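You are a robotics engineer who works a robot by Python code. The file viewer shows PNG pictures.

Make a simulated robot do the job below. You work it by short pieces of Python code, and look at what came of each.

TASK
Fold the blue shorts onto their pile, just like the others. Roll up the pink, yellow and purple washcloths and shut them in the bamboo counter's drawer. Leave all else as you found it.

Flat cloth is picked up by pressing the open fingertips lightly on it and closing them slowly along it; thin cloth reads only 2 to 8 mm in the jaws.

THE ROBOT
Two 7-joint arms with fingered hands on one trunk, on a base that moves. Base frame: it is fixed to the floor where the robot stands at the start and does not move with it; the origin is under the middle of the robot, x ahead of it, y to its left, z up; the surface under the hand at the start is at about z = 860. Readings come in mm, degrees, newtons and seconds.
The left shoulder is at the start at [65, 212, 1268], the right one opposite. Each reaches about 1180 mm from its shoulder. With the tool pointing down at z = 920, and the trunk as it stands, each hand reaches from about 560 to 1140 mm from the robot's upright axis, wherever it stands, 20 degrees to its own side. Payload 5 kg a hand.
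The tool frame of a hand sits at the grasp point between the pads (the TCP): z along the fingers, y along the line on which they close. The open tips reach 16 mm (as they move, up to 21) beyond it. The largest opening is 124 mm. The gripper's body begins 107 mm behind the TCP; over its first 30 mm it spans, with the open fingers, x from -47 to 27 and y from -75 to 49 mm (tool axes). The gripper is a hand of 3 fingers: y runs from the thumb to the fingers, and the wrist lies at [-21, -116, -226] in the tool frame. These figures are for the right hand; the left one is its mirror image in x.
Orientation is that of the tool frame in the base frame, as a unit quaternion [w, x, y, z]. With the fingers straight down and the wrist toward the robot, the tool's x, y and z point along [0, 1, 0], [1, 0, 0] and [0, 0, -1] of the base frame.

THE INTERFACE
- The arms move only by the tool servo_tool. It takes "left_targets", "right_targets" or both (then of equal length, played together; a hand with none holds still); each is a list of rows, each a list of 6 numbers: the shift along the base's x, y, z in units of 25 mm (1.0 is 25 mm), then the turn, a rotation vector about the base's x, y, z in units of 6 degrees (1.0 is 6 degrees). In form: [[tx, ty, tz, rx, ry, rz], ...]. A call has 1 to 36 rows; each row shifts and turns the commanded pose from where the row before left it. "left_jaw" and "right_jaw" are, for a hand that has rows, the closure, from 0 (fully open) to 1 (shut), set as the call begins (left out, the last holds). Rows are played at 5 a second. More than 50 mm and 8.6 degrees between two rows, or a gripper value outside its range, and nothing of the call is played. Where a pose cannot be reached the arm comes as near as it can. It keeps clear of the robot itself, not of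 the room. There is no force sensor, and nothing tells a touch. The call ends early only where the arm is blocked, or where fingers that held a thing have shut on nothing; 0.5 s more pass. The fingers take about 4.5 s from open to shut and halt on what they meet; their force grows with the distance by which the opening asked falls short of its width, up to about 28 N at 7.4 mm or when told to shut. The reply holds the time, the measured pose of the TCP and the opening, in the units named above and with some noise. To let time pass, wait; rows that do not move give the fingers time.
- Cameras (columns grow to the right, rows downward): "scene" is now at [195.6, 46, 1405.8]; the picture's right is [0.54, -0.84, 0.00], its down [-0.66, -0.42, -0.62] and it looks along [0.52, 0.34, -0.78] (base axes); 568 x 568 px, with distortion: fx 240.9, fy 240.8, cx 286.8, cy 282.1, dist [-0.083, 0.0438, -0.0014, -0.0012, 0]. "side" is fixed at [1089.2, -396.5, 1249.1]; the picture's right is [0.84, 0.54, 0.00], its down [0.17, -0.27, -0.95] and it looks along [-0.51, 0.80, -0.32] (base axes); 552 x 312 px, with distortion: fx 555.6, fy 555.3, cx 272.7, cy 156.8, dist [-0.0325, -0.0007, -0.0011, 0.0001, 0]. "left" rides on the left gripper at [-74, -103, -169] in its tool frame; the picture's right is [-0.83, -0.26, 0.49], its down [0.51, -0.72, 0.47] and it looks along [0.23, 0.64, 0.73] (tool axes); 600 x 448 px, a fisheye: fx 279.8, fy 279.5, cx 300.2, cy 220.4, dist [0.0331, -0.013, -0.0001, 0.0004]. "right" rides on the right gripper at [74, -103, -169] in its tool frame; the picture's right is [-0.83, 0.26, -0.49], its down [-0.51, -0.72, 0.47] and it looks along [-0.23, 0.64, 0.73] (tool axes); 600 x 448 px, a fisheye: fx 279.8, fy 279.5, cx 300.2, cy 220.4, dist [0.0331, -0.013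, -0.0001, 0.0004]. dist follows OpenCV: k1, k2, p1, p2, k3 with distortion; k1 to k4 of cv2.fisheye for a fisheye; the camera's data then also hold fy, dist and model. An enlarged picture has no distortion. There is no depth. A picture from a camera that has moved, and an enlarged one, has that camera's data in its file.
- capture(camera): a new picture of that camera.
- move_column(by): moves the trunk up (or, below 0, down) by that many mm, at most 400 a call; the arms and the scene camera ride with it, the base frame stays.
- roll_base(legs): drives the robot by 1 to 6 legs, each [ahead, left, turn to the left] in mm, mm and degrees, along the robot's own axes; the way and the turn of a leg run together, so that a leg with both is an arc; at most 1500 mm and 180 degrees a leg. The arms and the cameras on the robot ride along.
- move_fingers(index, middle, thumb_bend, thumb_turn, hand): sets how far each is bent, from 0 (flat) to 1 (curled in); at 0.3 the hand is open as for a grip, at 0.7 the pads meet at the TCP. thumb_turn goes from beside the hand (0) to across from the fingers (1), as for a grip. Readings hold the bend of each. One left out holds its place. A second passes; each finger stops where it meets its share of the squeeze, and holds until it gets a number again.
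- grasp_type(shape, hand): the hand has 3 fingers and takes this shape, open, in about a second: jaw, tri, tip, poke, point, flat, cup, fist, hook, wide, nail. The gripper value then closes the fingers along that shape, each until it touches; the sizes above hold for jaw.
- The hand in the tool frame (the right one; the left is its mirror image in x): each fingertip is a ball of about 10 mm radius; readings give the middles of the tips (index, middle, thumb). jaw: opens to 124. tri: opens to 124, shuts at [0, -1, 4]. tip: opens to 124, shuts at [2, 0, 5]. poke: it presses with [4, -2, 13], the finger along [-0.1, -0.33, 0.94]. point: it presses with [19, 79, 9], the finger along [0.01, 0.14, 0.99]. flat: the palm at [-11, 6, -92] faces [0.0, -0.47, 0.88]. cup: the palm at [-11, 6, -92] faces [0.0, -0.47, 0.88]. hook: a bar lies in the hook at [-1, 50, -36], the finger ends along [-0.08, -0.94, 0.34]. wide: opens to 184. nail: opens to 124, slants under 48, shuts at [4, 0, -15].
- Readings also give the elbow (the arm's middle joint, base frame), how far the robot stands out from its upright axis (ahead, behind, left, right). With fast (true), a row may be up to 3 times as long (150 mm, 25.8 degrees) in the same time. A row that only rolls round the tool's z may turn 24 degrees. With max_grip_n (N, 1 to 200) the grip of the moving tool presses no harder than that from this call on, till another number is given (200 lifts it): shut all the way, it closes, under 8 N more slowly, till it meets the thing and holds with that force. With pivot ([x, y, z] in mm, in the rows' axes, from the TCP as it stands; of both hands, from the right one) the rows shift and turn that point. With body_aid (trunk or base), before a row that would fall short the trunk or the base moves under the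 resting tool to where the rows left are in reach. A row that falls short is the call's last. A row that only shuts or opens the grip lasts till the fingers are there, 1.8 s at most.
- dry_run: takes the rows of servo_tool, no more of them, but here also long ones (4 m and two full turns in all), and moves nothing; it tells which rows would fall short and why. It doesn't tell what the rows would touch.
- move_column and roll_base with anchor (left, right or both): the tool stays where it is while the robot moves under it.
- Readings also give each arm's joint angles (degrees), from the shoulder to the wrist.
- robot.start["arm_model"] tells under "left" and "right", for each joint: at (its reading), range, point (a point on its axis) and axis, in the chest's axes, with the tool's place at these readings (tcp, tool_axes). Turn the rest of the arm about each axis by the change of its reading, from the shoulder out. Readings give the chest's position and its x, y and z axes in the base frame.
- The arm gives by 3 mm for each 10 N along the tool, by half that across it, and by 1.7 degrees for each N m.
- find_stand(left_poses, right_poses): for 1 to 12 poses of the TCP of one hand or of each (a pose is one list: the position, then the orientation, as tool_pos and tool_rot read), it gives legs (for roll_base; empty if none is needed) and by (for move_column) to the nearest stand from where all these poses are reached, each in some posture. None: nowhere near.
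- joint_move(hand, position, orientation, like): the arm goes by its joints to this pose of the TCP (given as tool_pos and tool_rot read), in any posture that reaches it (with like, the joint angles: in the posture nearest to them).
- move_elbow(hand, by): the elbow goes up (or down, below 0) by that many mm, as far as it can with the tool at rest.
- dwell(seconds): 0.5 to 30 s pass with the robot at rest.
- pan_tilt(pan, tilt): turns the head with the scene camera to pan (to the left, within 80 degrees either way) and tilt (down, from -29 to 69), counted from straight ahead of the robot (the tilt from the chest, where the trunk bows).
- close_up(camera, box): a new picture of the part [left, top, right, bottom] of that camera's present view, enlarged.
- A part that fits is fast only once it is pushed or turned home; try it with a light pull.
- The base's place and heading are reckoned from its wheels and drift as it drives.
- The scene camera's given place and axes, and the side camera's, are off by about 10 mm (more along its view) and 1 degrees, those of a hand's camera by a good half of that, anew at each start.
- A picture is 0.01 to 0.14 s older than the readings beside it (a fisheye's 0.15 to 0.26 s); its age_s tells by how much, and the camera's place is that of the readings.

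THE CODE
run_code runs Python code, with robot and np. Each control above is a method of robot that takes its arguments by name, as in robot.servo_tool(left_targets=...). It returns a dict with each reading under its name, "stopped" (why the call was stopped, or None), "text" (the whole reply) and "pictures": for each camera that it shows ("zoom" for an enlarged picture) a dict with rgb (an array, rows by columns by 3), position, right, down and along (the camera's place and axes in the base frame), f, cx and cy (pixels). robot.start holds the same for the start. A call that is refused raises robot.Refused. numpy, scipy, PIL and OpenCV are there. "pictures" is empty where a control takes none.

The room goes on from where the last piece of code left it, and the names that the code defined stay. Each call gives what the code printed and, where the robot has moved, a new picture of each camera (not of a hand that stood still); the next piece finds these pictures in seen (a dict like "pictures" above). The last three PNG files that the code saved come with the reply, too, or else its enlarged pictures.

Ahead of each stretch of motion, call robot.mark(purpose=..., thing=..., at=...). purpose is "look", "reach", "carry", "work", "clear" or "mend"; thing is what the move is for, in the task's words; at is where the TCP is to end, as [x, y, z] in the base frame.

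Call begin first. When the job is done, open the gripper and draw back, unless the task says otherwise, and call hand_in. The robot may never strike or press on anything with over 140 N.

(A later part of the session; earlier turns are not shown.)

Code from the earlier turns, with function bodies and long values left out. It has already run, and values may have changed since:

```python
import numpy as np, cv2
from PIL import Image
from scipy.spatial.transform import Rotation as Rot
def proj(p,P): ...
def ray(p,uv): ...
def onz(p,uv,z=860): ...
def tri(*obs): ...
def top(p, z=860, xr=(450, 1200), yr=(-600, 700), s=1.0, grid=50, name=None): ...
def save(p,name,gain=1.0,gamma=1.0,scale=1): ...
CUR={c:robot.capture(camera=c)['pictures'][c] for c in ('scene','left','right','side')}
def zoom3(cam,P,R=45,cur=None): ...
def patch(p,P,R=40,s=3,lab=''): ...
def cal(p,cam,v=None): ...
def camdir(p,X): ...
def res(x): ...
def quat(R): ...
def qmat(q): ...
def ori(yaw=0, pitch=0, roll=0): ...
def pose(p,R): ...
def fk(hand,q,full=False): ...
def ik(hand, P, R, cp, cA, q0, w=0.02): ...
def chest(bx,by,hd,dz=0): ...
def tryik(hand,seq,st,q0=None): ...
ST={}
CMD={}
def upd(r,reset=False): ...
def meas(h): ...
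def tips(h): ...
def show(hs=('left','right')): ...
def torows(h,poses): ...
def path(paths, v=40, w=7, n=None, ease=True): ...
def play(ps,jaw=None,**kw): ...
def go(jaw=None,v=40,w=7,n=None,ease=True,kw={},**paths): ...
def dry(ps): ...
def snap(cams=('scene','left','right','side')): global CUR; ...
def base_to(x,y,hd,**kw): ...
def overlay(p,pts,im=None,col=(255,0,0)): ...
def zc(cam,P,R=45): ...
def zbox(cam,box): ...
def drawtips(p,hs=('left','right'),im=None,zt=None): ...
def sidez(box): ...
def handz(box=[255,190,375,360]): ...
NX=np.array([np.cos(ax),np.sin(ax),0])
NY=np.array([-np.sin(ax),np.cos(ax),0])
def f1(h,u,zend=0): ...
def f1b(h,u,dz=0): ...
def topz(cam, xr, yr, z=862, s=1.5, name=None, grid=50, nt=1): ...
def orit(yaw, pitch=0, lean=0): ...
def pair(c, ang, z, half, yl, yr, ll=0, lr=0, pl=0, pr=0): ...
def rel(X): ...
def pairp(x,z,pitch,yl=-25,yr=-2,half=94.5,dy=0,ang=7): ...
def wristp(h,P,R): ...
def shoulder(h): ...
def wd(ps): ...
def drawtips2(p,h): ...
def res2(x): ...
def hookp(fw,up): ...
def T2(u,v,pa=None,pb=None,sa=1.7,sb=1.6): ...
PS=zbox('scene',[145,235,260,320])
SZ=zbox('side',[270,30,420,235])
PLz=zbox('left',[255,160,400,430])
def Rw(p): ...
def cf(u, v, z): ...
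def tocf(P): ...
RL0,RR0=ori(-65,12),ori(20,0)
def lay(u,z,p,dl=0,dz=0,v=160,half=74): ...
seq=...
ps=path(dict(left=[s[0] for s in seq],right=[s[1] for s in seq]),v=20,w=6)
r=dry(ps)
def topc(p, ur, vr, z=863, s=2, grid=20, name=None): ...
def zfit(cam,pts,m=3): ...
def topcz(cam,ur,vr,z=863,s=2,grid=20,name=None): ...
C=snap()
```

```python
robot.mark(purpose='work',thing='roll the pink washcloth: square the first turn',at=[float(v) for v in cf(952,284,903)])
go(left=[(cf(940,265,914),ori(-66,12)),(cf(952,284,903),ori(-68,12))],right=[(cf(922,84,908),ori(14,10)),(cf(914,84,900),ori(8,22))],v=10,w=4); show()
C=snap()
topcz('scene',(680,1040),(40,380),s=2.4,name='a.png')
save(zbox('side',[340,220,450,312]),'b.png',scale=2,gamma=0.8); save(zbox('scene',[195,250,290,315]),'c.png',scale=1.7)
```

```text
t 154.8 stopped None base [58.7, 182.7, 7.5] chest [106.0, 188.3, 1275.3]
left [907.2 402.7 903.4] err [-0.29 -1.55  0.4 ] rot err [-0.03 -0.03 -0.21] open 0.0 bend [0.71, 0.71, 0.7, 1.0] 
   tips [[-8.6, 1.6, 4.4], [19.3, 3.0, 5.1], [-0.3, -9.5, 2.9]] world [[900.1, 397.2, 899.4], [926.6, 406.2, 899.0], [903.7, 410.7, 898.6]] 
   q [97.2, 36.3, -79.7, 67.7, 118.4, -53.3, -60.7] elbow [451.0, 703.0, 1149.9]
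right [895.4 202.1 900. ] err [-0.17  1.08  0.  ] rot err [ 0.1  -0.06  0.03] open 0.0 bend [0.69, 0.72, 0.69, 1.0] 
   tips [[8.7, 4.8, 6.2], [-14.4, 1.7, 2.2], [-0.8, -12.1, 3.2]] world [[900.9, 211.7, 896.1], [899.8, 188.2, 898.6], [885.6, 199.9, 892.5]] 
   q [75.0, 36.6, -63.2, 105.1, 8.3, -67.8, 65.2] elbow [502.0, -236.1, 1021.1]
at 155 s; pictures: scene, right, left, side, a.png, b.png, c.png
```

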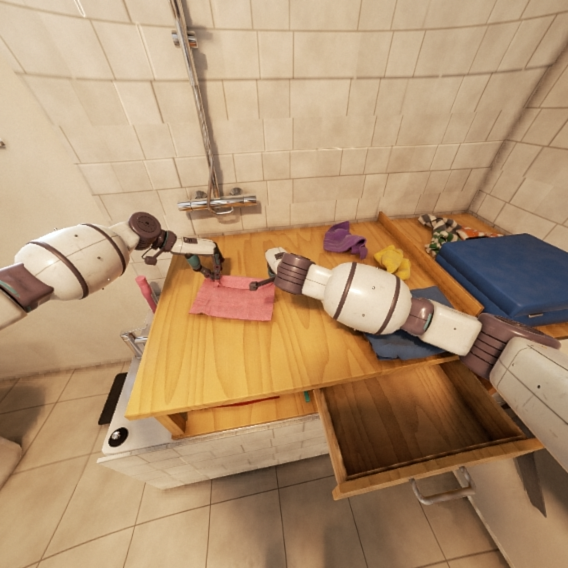

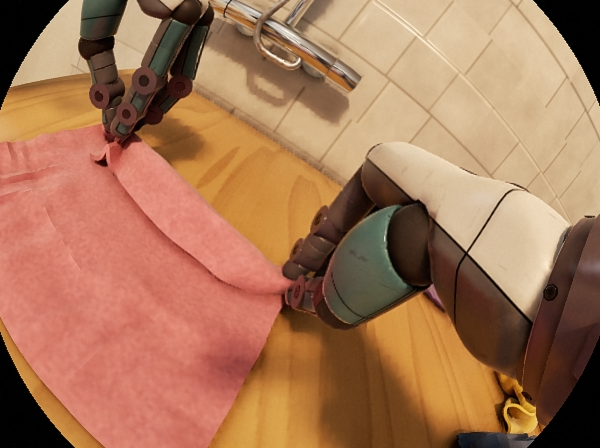

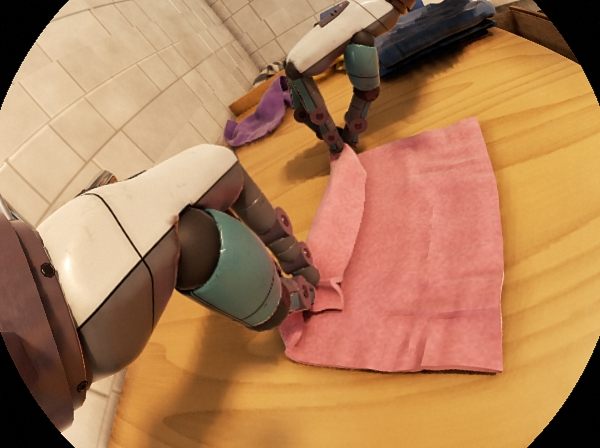

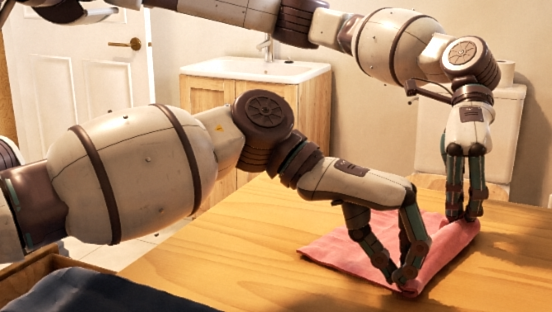

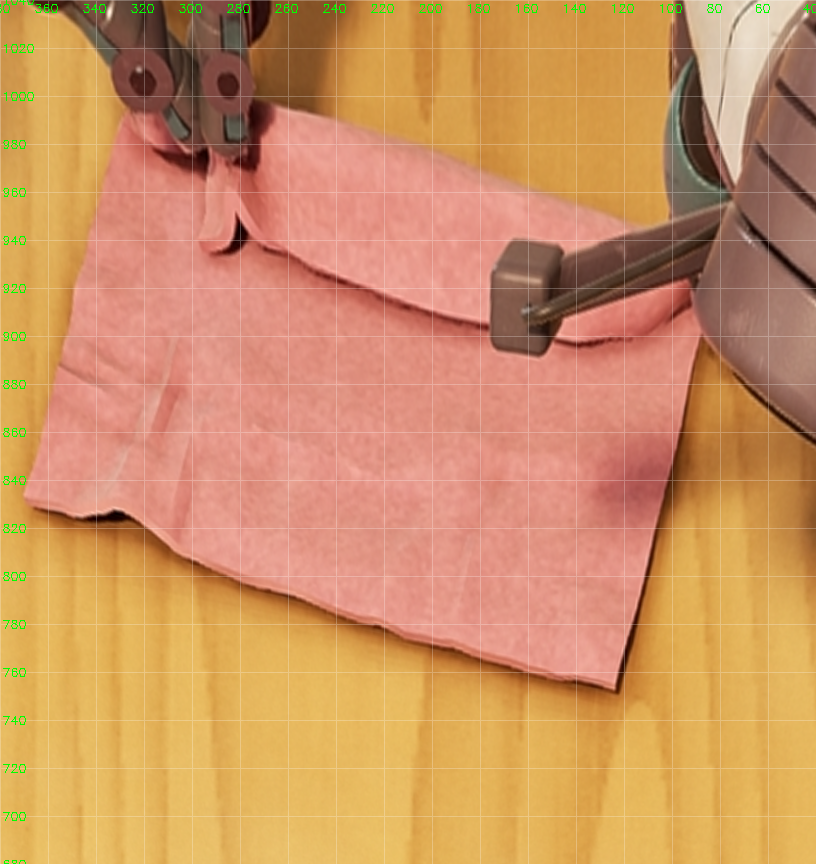

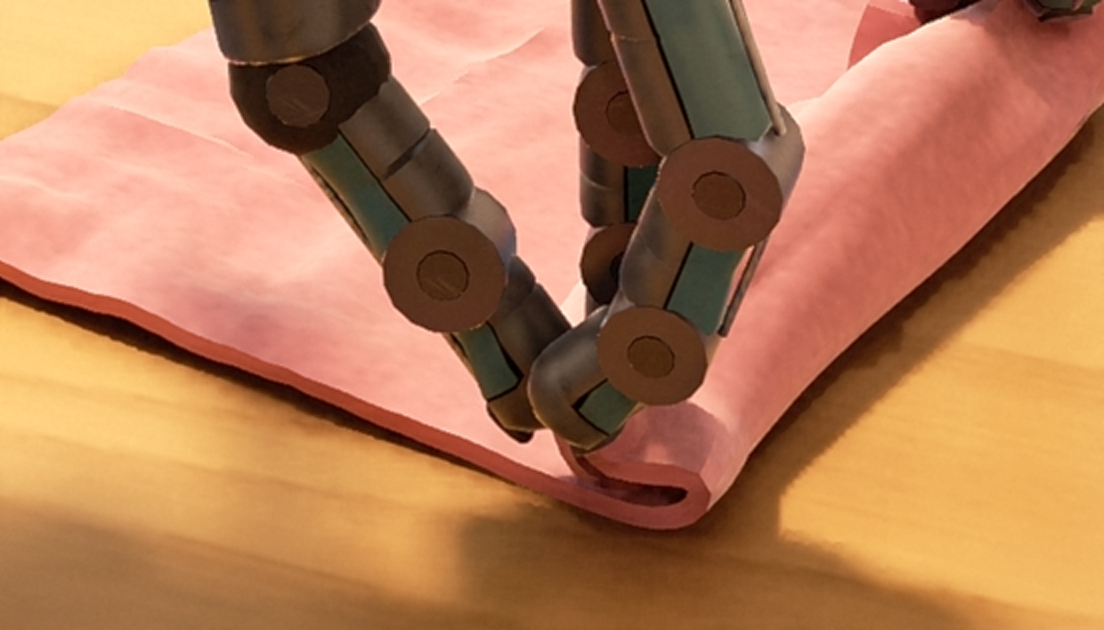

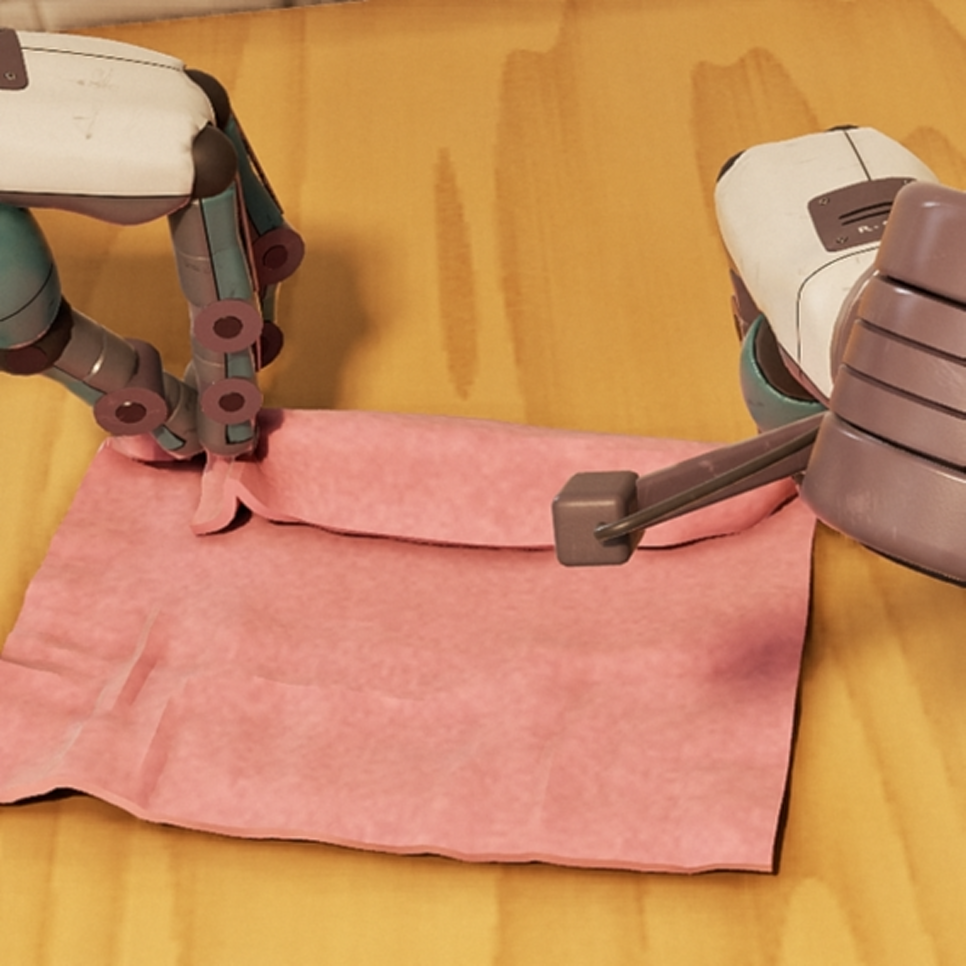

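```python
class CF:
    def __init__(s,O,yaw): s.O=np.array([O[0],O[1],0.]); s.yaw=yaw; a=np.radians(yaw); s.u=np.array([np.cos(a),np.sin(a),0]); s.v=np.array([-np.sin(a),np.cos(a),0])
    def p(s,u,v,z): return s.O+s.u*u+s.v*v+[0,0,z]
    def inv(s,P): P=np.array(P,float); D=P-s.O; return np.round(np.stack([D@s.u,D@s.v,P[...,2]],-1),1)
    def R(s,h,pitch,lean=14,splay=8):
        g=1 if h=='right' else -1
        return Rot.from_euler('z',s.yaw,degrees=True).as_matrix()@Rot.from_euler('y',-pitch,degrees=True).as_matrix()@Rot.from_euler('x',g*lean,degrees=True).as_matrix()@ori(g*splay)
    def top(s,cam,ur=(-170,90),vr=(-170,170),z=863,sc=2.6,grid=20,name=None):
        p=zfit(cam,[s.p(u,v,z) for u in np.linspace(*ur,4) for v in np.linspace(*vr,4)])
        M=np.array([s.u,s.v,[0,0,1.]]); q=dict(p,position=M@(p['position']-s.O),right=M@p['right'],down=M@p['down'],along=M@p['along'])
        return top(q,z=z,xr=ur,yr=vr,s=sc,grid=grid,name=name)
K=CF(cf(914,208,0),-7.5); print(K.O,K.inv(CMD['left'][0]),K.inv(CMD['right'][0]))
robot.mark(purpose='reach',thing='pink washcloth: the folded lip',at=[float(v) for v in K.p(25,-68,925)])
PL,RL=CMD['left']; PR,RR=CMD['right']
play({'left':[(PL+[0,0,z],RL) for z in(0,0,2,5)],'right':[(PR+[0,0,z],RR) for z in(0,0,2,5)]},jaw=dict(left=0.61,right=0.61))
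ps=path(dict(left=[(PL+[0,-2,24],ori(-55,10)),(K.p(25,68,925),K.R('left',0))],right=[(PR+[3,5,24],ori(6,15)),(K.p(25,-68,925),K.R('right',0))]),v=16,w=6)
r=dry(ps)
if 'every row' in r['text']:
    play(ps); show()
    C=snap(); a=K.top('scene',sc=2.2); b=K.top('left',sc=2.2); Image.fromarray(np.hstack([a,b])).save('a.png')
    save(zbox('side',[340,200,480,312]),'b.png',scale=2,gamma=0.8)
```

```text
[879.6  323.99   0.  ] [ 17.2  83.2 903. ] [  31.9 -119.8  900. ]
every row is in reach
left fingertips at the last pose, as now bent (base frame): [[943.0, 370.0, 923.0], [950.0, 392.0, 917.0], [878.0, 396.0, 921.0]]
right fingertips at the last pose, as now bent (base frame): [[929.0, 264.0, 923.0], [930.0, 240.0, 917.0], [860.0, 254.0, 920.0]]
t 159.5 stopped None base [58.7, 182.7, 7.5] chest [106.1, 188.4, 1274.9]
left [912.7 387.  924.8] err [-0.56 -1.14 -0.2 ] rot err [0.13 0.15 0.17] open 48.6 bend [0.55, 0.55, 0.54, 1.0] 
   tips [[-8.4, 33.2, 4.6], [15.0, 33.8, 5.0], [0.1, -36.2, 2.7]] world [[942.4, 369.4, 923.4], [949.1, 391.0, 917.4], [877.7, 395.9, 921.0]] 
   q [112.0, 39.1, -101.9, 83.6, 83.2, -35.7, 30.5] elbow [451.9, 723.1, 1239.9]
right [894.5 253.5 924.2] err [-1.01  0.19 -0.8 ] rot err [-0.23  0.1  -0.  ] open 49.0 bend [0.55, 0.54, 0.54, 1.0] 
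   tips [[9.2, 33.8, 5.2], [-15.7, 34.7, 4.6], [0.3, -35.3, 3.2]] world [[928.3, 263.8, 922.4], [929.5, 239.5, 917.1], [859.3, 254.4, 920.0]] 
   q [79.2, 29.6, -56.3, 96.8, 32.3, -75.6, 64.9] elbow [536.9, -182.1, 1032.1]
at 160 s; pictures: scene, right, left, side, a.png, b.png
```

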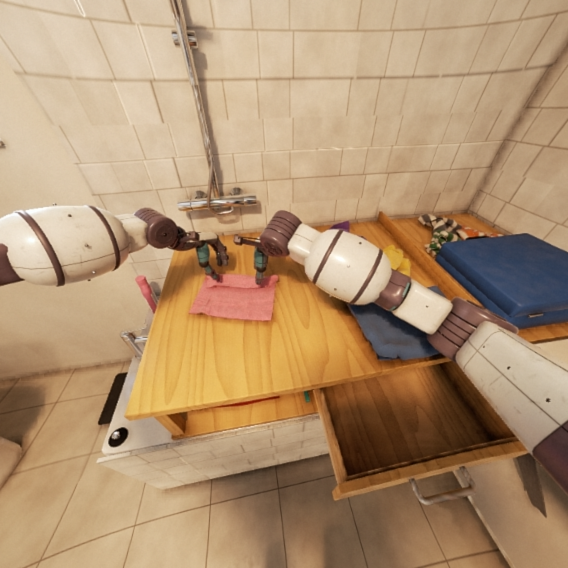

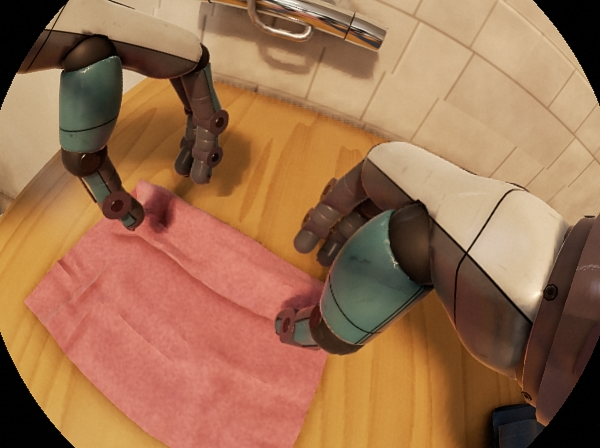

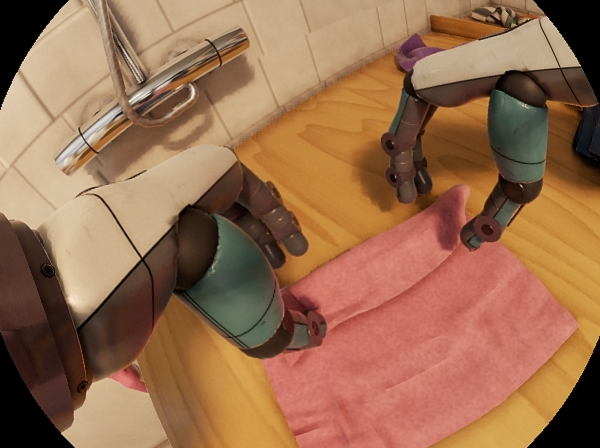

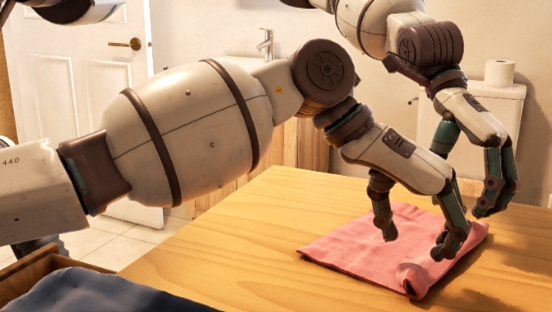

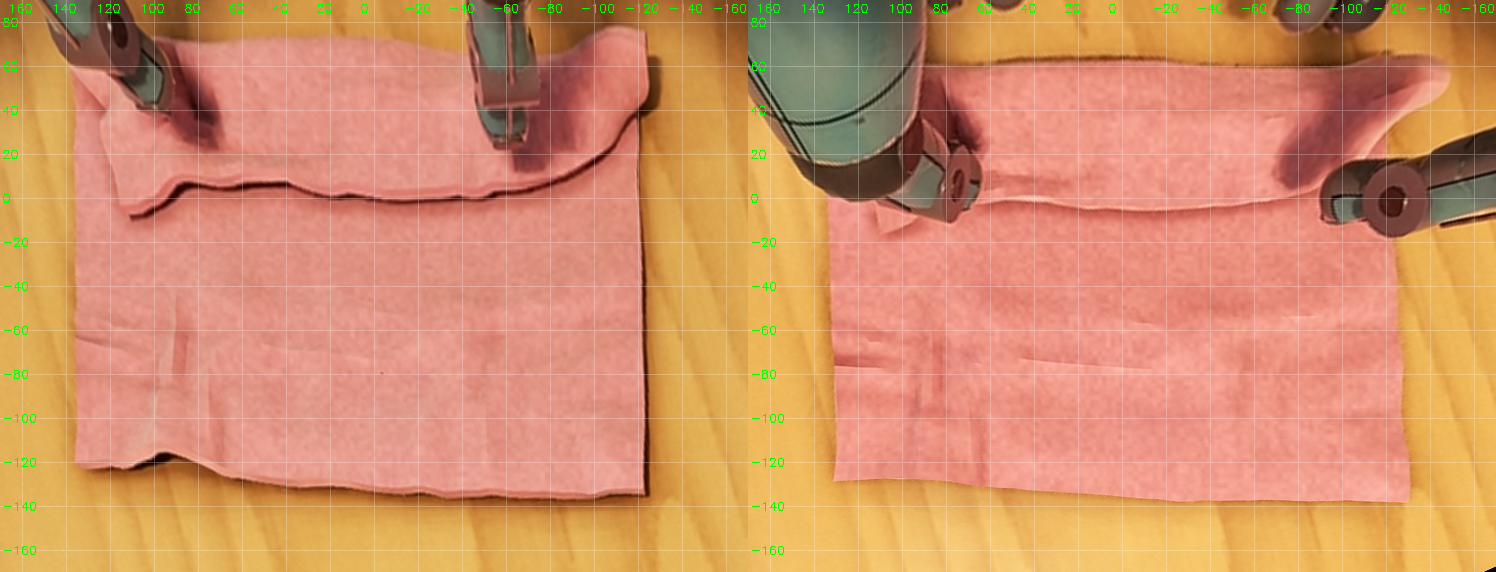

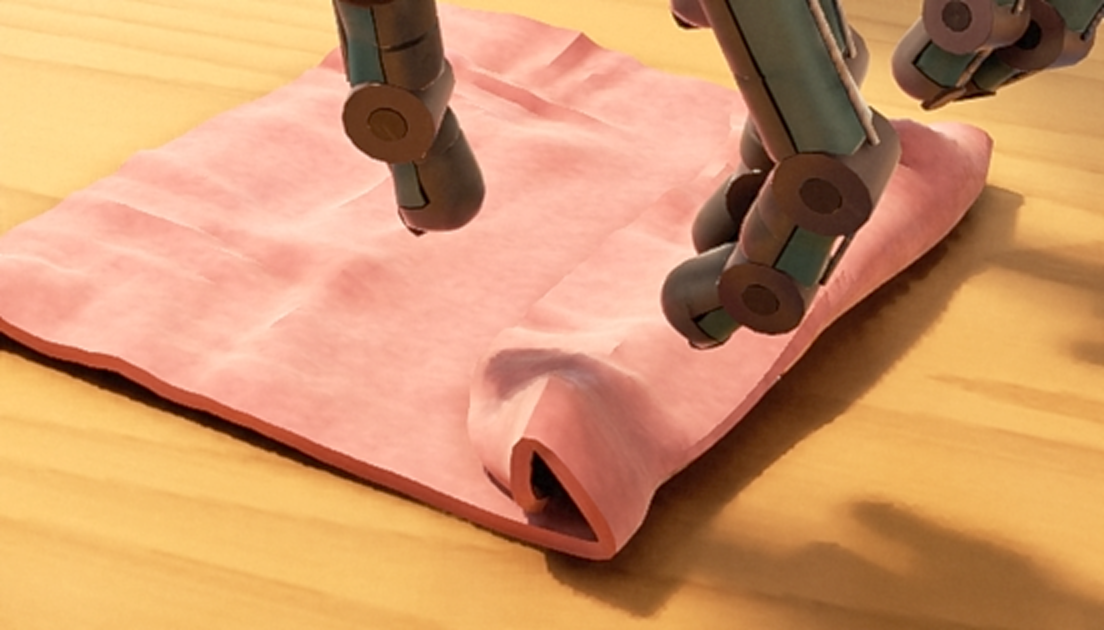

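```python
def tp(K,h,T,F,v,lean=14,splay=8):
    # thumb tip T and finger tips F as (u,z) -> TCP pose, opening
    T=np.array(T,float);F=np.array(F,float); d=F-T; pitch=np.degrees(np.arctan2(d[1],d[0])); R=K.R(h,pitch,lean,splay); m=(T+F)/2
    return (K.p(m[0],v,m[1])-R@np.array([0,-0.5,4.2]),R), np.hypot(*d)/np.cos(np.radians(splay))-21.7
def jw(o): return float(np.clip(1-o/124,0,1))
VV={'left':68,'right':-64}
tg={h:[tp(K,h,(-14,z),(70,z+3),VV[h]) for z in zs] for h,zs in(('left',(895,873)),('right',(898,876)))}
print(tg['left'][0][1])
ps=path({h:[t[0] for t in tg[h]] for h in tg},v=9)
robot.mark(purpose='reach',thing='pink washcloth: the folded lip',at=[float(v) for v in ps['right'][-1][0]])
play(ps,jaw={h:jw(tg[h][0][1]) for h in tg}); show()
for h in tg: print(K.inv(tips(h)).tolist())
def hz(box=(200,170,400,370)):
    a=zbox('right',box); b=zbox('left',[600-box[2],box[1],600-box[0],box[3]]); return np.hstack([b['rgb'],a['rgb']])
C=snap(); save(hz((230,170,400,370)),'a.png',gamma=0.8); save(zbox('side',[340,200,480,312]),'b.png',scale=2,gamma=0.8)
```

```text
63.17959675761978
t 161.5 stopped None base [58.7, 182.7, 7.5] chest [105.5, 188.5, 1274.3]
left [916.1 387.6 879.4] err [-0.6  -1.05  0.79] rot err [ 0.34 -0.05  0.12] open 61.6 bend [0.5, 0.5, 0.5, 1.0] 
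   tips [[-8.0, 41.5, 5.2], [16.5, 41.0, 4.4], [-0.1, -41.3, 3.6]] world [[953.9, 368.0, 879.0], [960.0, 391.3, 874.2], [876.3, 397.4, 873.1]] 
   q [108.8, 38.5, -102.8, 82.2, 78.8, -30.7, 31.9] elbow [453.0, 718.9, 1215.9]
right [898.4 256.  884.6] err [-0.83  0.11  2.99] rot err [0.37 0.49 0.06] open 63.1 bend [0.5, 0.49, 0.5, 1.0] 
   tips [[8.1, 40.3, 4.9], [-15.4, 42.1, 5.8], [0.9, -42.2, 3.0]] world [[938.7, 265.3, 884.2], [941.1, 242.7, 877.8], [856.4, 257.4, 879.4]] 
   q [77.0, 29.5, -57.9, 95.1, 28.8, -70.9, 66.0] elbow [526.9, -182.0, 1016.0]
[[67.9, 53.4, 879.0], [71.0, 77.2, 874.2], [-12.8, 72.4, 873.1]]
[[66.3, -50.5, 884.2], [71.5, -72.6, 877.8], [-14.3, -69.1, 879.4]]
at 162 s; pictures: scene, right, left, side, a.png, b.png
```

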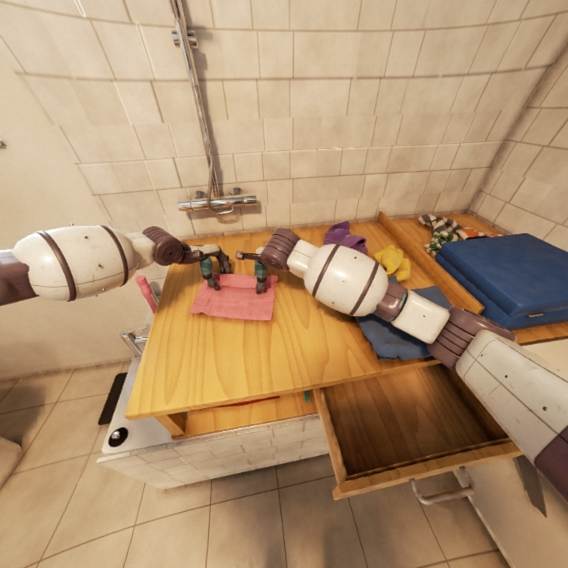

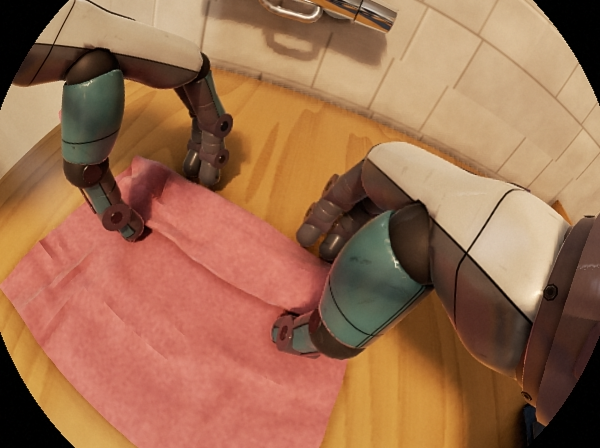

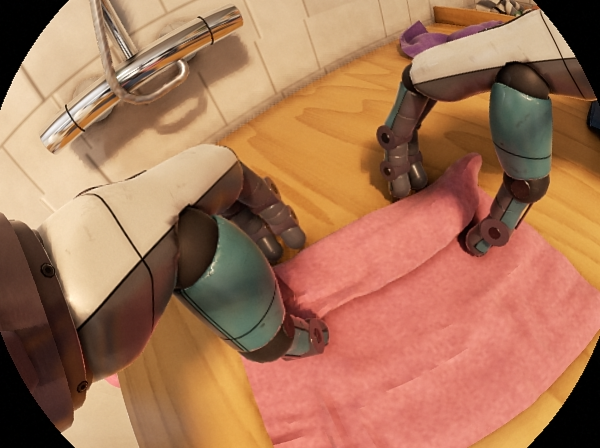

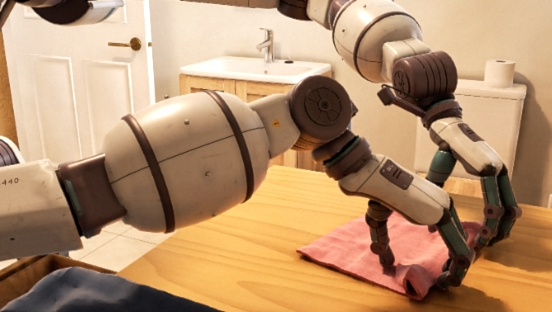

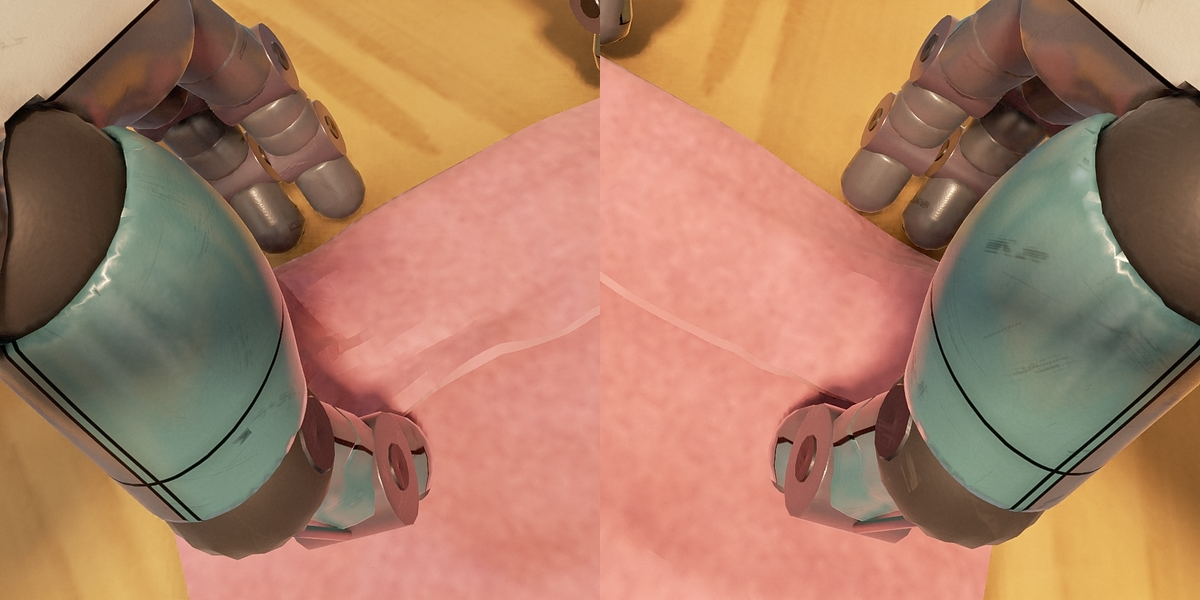

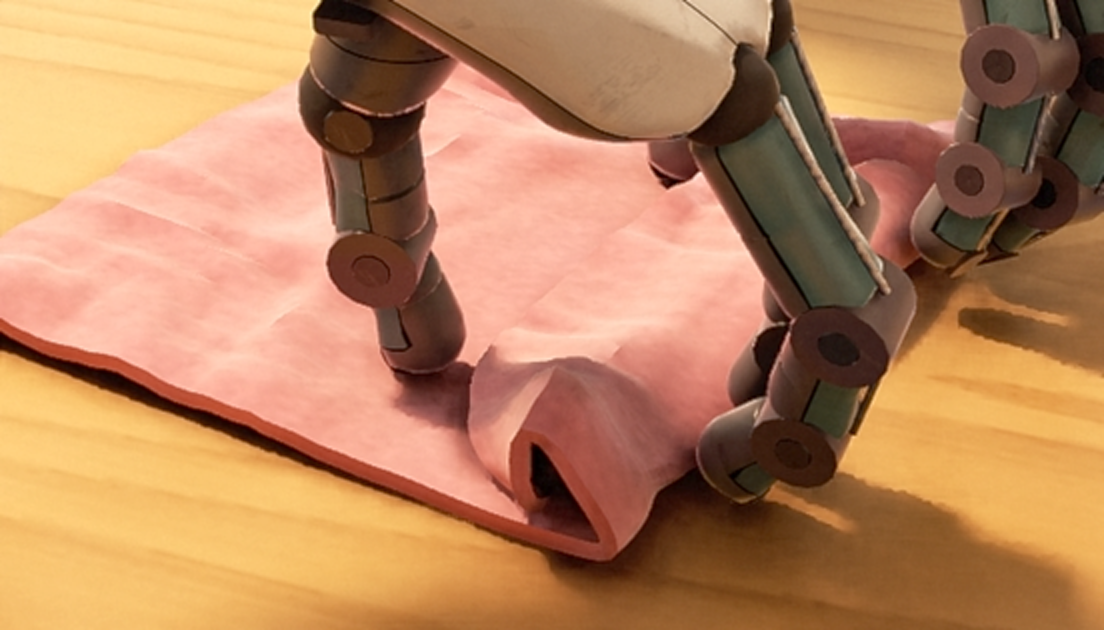

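```python
Z0={'left':874.0,'right':880.3}   # thumb-tip centre height when it just touches one layer
def tipmove(K,seq,hs=('left','right'),extra=0,lean=14,splay=8,du={'left':0,'right':0}):
    # seq: rows of (Tu,Th,Fu,Fh); h is over the touch height on one layer
    ps={};jaw={}
    for h in hs:
        rr=[tp(K,h,(a+du[h],Z0[h]+b),(c+du[h],Z0[h]+d),VV[h],lean,splay) for a,b,c,d in seq]
        ps[h]=[r[0] for r in rr]+[rr[-1][0]]*extra; jaw[h]=jw(rr[-1][1])
    return play(ps,jaw=jaw)
def look(K,side=[300,200,480,312],ur=(-170,90)):
    C=snap(); a=K.top('scene',ur=ur,sc=2.2); b=K.top('left',ur=ur,sc=2.2); Image.fromarray(np.hstack([a,b])).save('a.png')
    save(zbox('side',side),'b.png',scale=2,gamma=0.8); save(hz((190,150,410,370)),'c.png',gamma=0.8)
def tipsK(K):
    for h in('left','right'): 
        t=K.inv(tips(h)); t[:,2]-=Z0[h]; print(h,'err',meas(h)[0]-CMD[h][0],'open',ST[h+'_opening'],'tips',np.round(t,1).tolist())
robot.mark(purpose='work',thing='roll the pink washcloth: tuck the edge',at=[float(v) for v in K.p(40,-64,886)])
seq=[(min(14,-14+5.5*(i+1)),1.5,69,3.5) for i in range(6)]
tipmove(K,seq); tipsK(K); look(K)
```

```text
left err [-0.79 -1.08  0.49] open 18.6 tips [[55.4, 57.5, 6.4], [61.1, 79.2, 0.6], [26.3, 68.4, 4.5]]
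right err [-0.61  0.57 -0.01] open 20.1 tips [[55.9, -54.2, 6.0], [61.4, -76.4, 0.4], [25.2, -64.8, 4.5]]
at 164 s; pictures: scene, right, left, side, a.png, b.png, c.png
```

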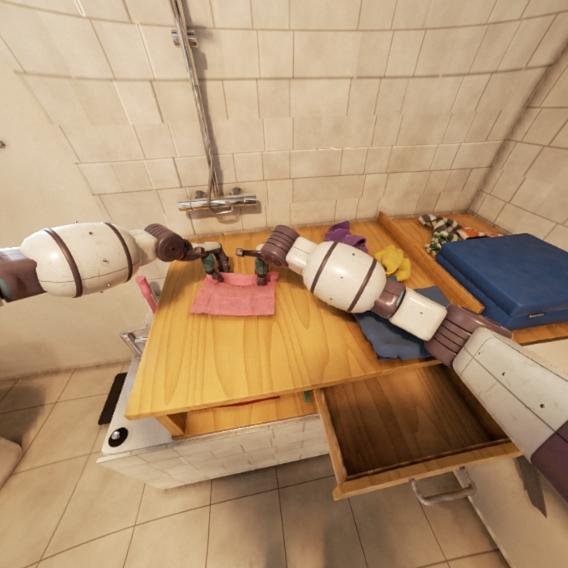

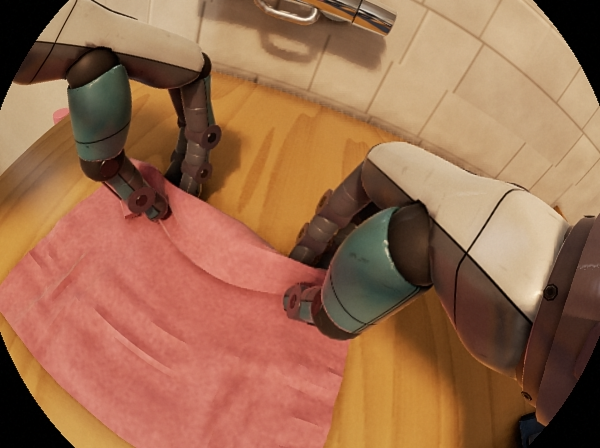

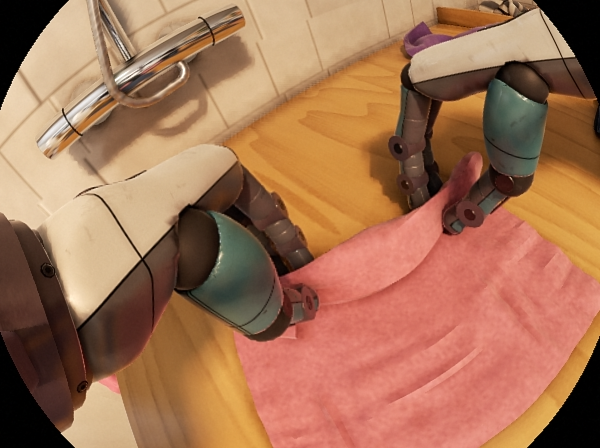

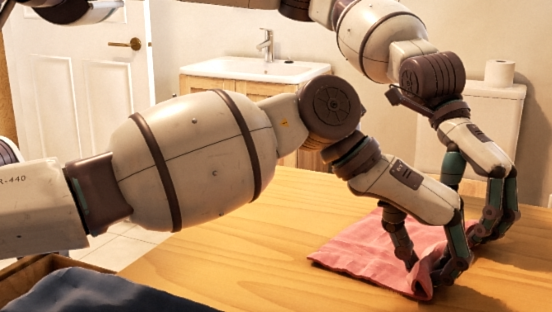

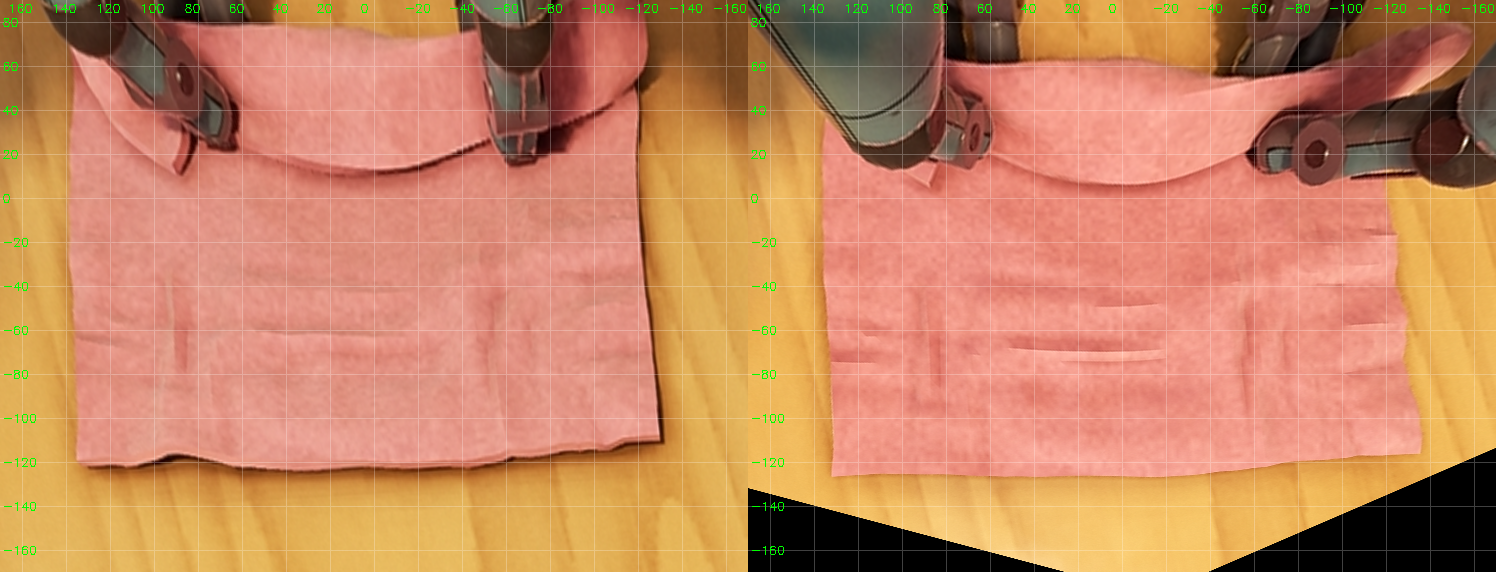

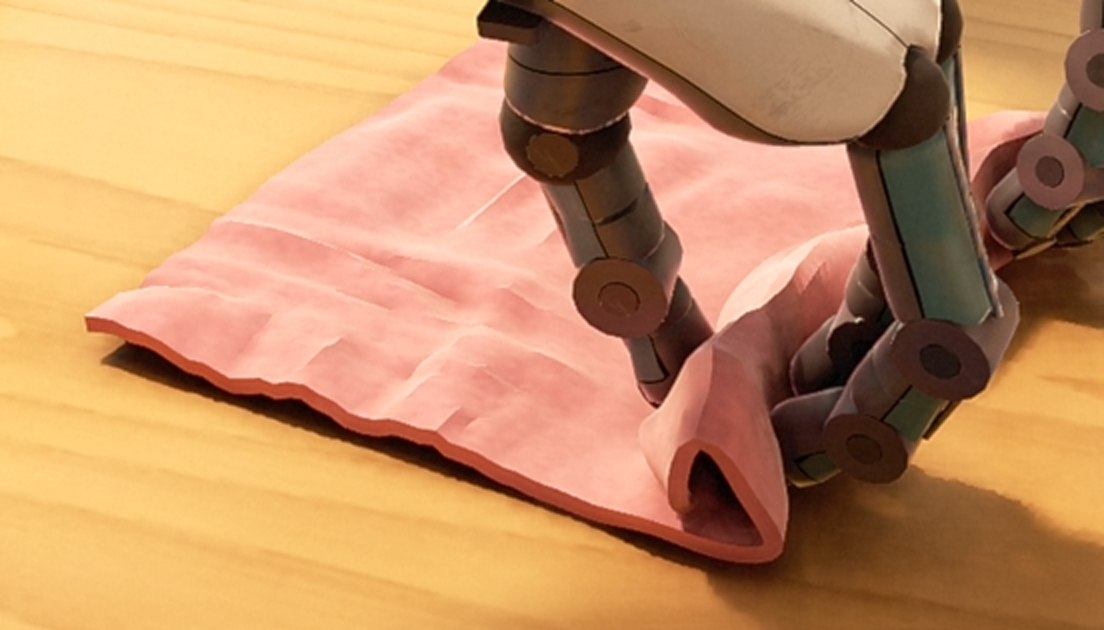

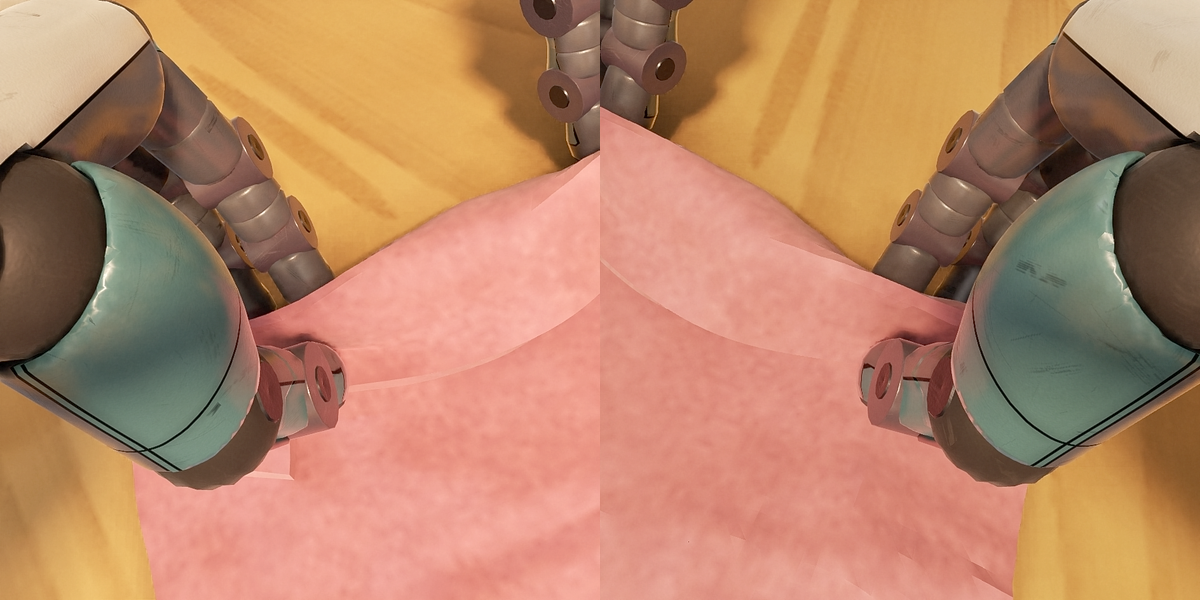

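```python
def seqrows(K,seq,hs=('left','right'),lean=14,splay=8,du={'left':0,'right':0}):
    return {h:[tp(K,h,(a+du[h],Z0[h]+b),(c+du[h],Z0[h]+d),VV[h],lean,splay)[0] for a,b,c,d in seq] for h in hs}
robot.mark(purpose='work',thing='roll the pink washcloth',at=[float(v) for v in K.p(-40,-64,898)])
sa=[(25-1.5*i,2.5,25-1.5*i+33*np.cos(np.radians(a)),2.5+33*np.sin(np.radians(a))) for i,a in enumerate((8,14,20,26,31))]
play(seqrows(K,sa))
Fs=[(42,21.5),(36,23.5),(29,25),(21,26),(12,26),(3,25),(-5,24),(-11,22.5)]
sb=[]
for i,(fu,fh) in enumerate(Fs):
    d=min(33+5.5*(i+1),68); th=min(3+i,8); sb.append((fu-np.sqrt(d*d-(fh-th)**2),th,fu,fh))
play(seqrows(K,sb),jaw=dict(left=jw(47),right=jw(47))); tipsK(K); look(K)
```

```text
left err [-0.27 -0.97 -0.05] open 46.4 tips [[-14.0, 54.1, 25.1], [-8.9, 77.4, 19.8], [-77.5, 71.9, 6.4]]
right err [-0.8   0.58 -0.25] open 41.4 tips [[-20.1, -52.3, 23.7], [-14.5, -74.6, 18.7], [-71.8, -66.9, 8.7]]
at 167 s; pictures: scene, right, left, side, a.png, b.png, c.png
```

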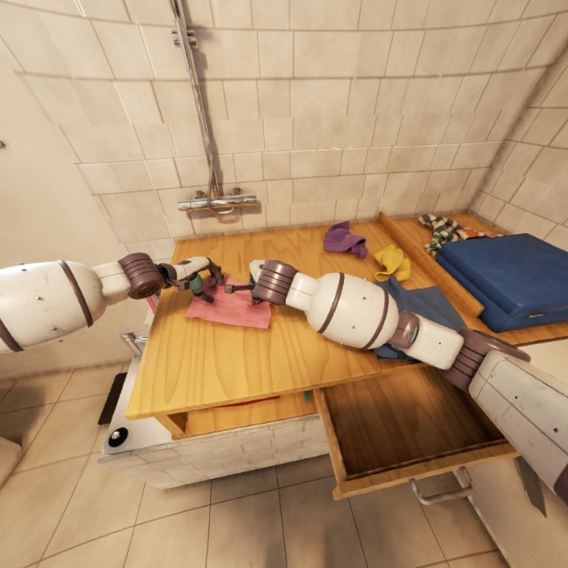

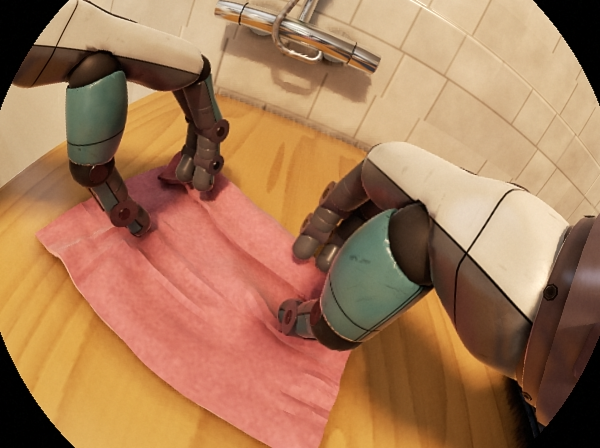

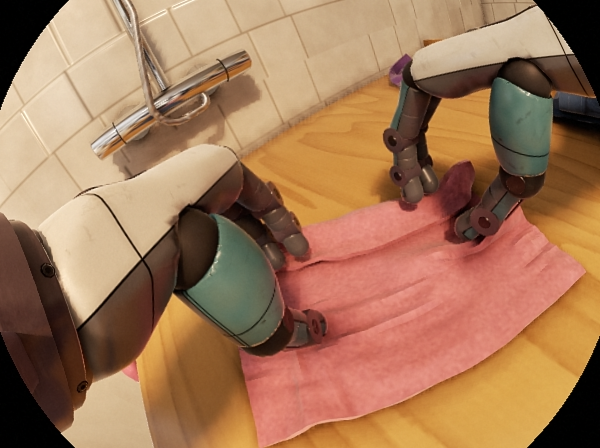

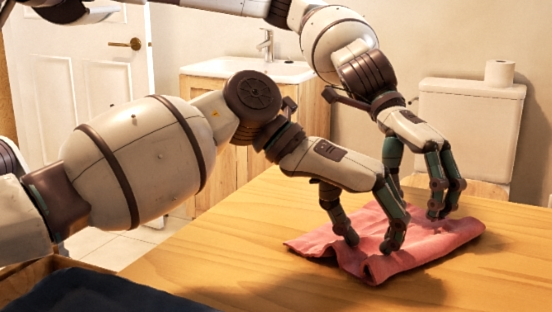

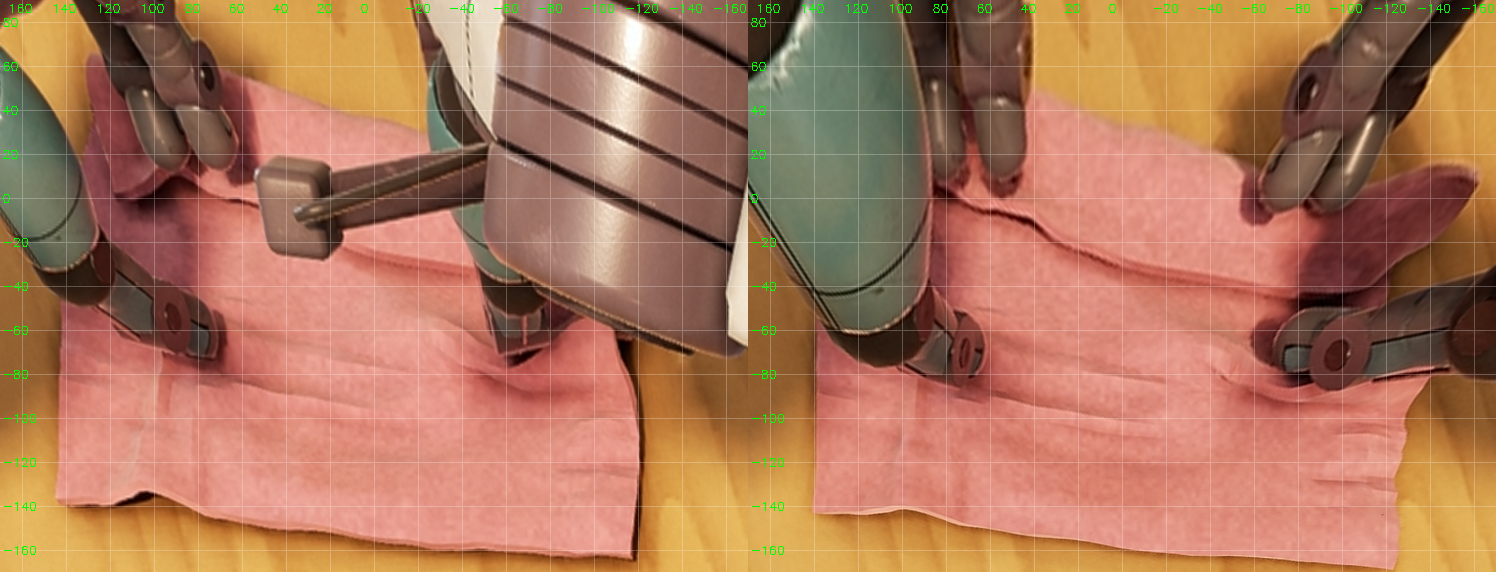

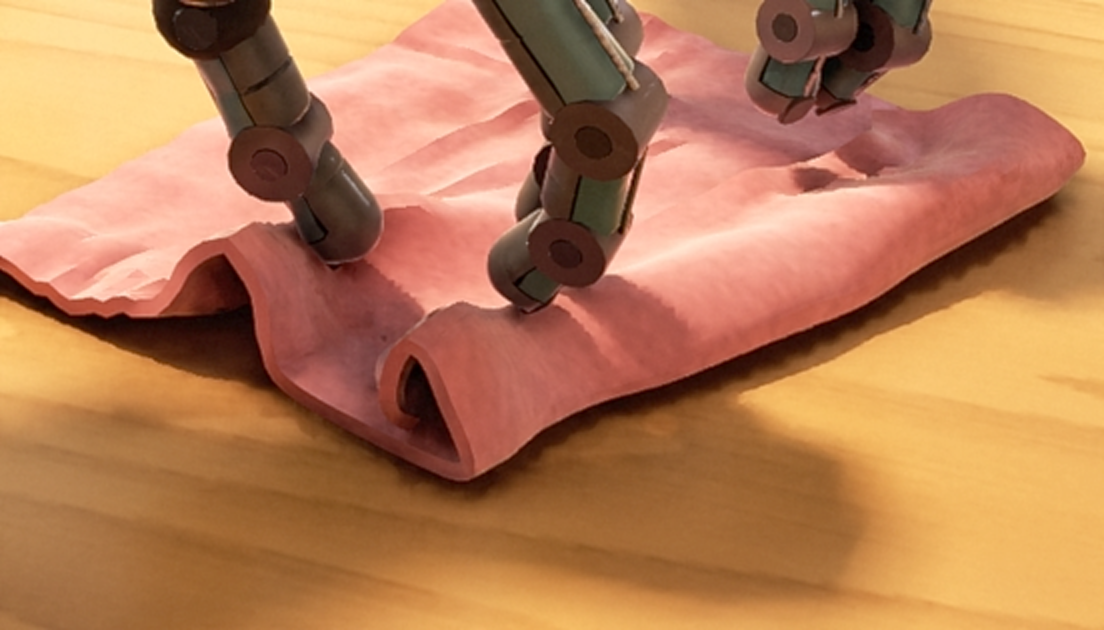

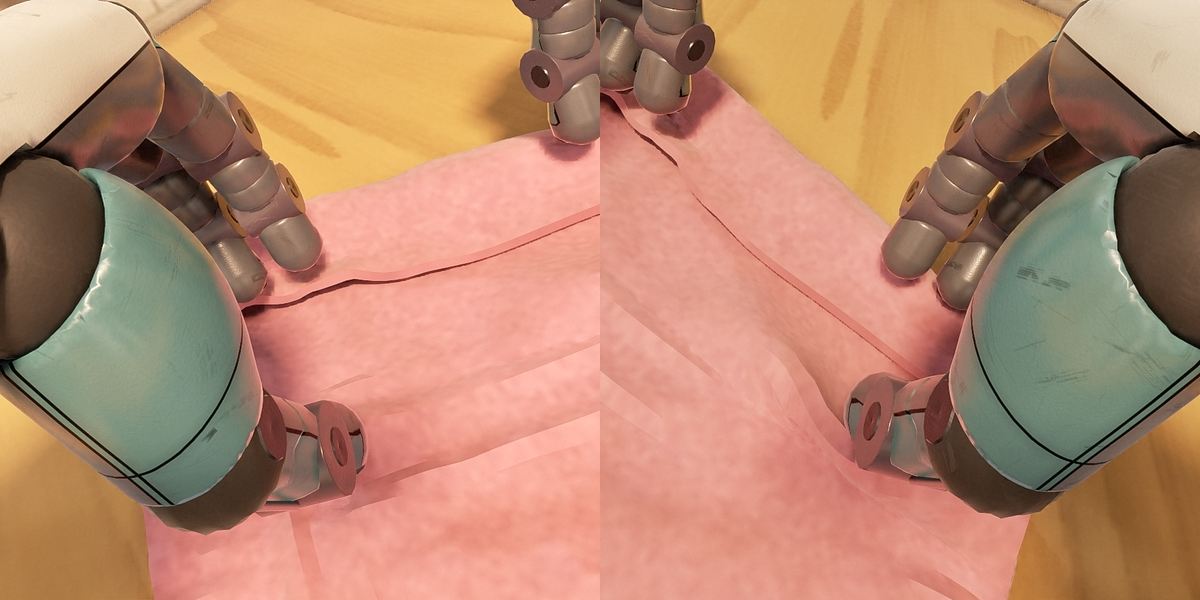

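```python
K=CF(K.p(-22,0,0),-16)
robot.mark(purpose='mend',thing='pink washcloth: take the lip again',at=[float(v) for v in K.p(20,-62,922)])
VV={'left':66,'right':-62}; DU={'left':8,'right':-8}
pl={h:[(CMD[h][0]+[0,0,16],CMD[h][1]),tp(K,h,(-14+DU[h],Z0[h]+38),(70+DU[h],Z0[h]+40),VV[h])[0]] for h in VV}
ps=path(pl,v=16,w=6); r=dry(ps)
if 'every row' in r['text']:
    play(ps,jaw=dict(left=jw(63),right=jw(63))); tipsK(K)
    C=snap(); a=K.top('right',sc=2.2); b=K.top('left',sc=2.2); Image.fromarray(np.hstack([a,b])).save('a.png'); K.top('scene',sc=2.2,name='c.png')
    save(zbox('side',[270,200,500,312]),'b.png',scale=2,gamma=0.8)
```

```text
every row is in reach
left fingertips at the last pose, as now bent (base frame): [[937.0, 358.0, 916.0], [947.0, 380.0, 910.0], [879.0, 394.0, 911.0]]
right fingertips at the last pose, as now bent (base frame): [[888.0, 266.0, 921.0], [886.0, 243.0, 917.0], [831.0, 266.0, 918.0]]
left err [ 0.57 -0.38 -1.  ] open 60.8 tips [[75.8, 51.4, 41.3], [80.5, 75.3, 36.0], [-4.2, 71.5, 35.1]]
right err [-0.64  0.17 -1.  ] open 60.8 tips [[59.6, -48.3, 41.2], [62.4, -70.6, 35.8], [-21.2, -67.8, 36.9]]
at 170 s; pictures: scene, right, left, side, a.png, c.png, b.png
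```

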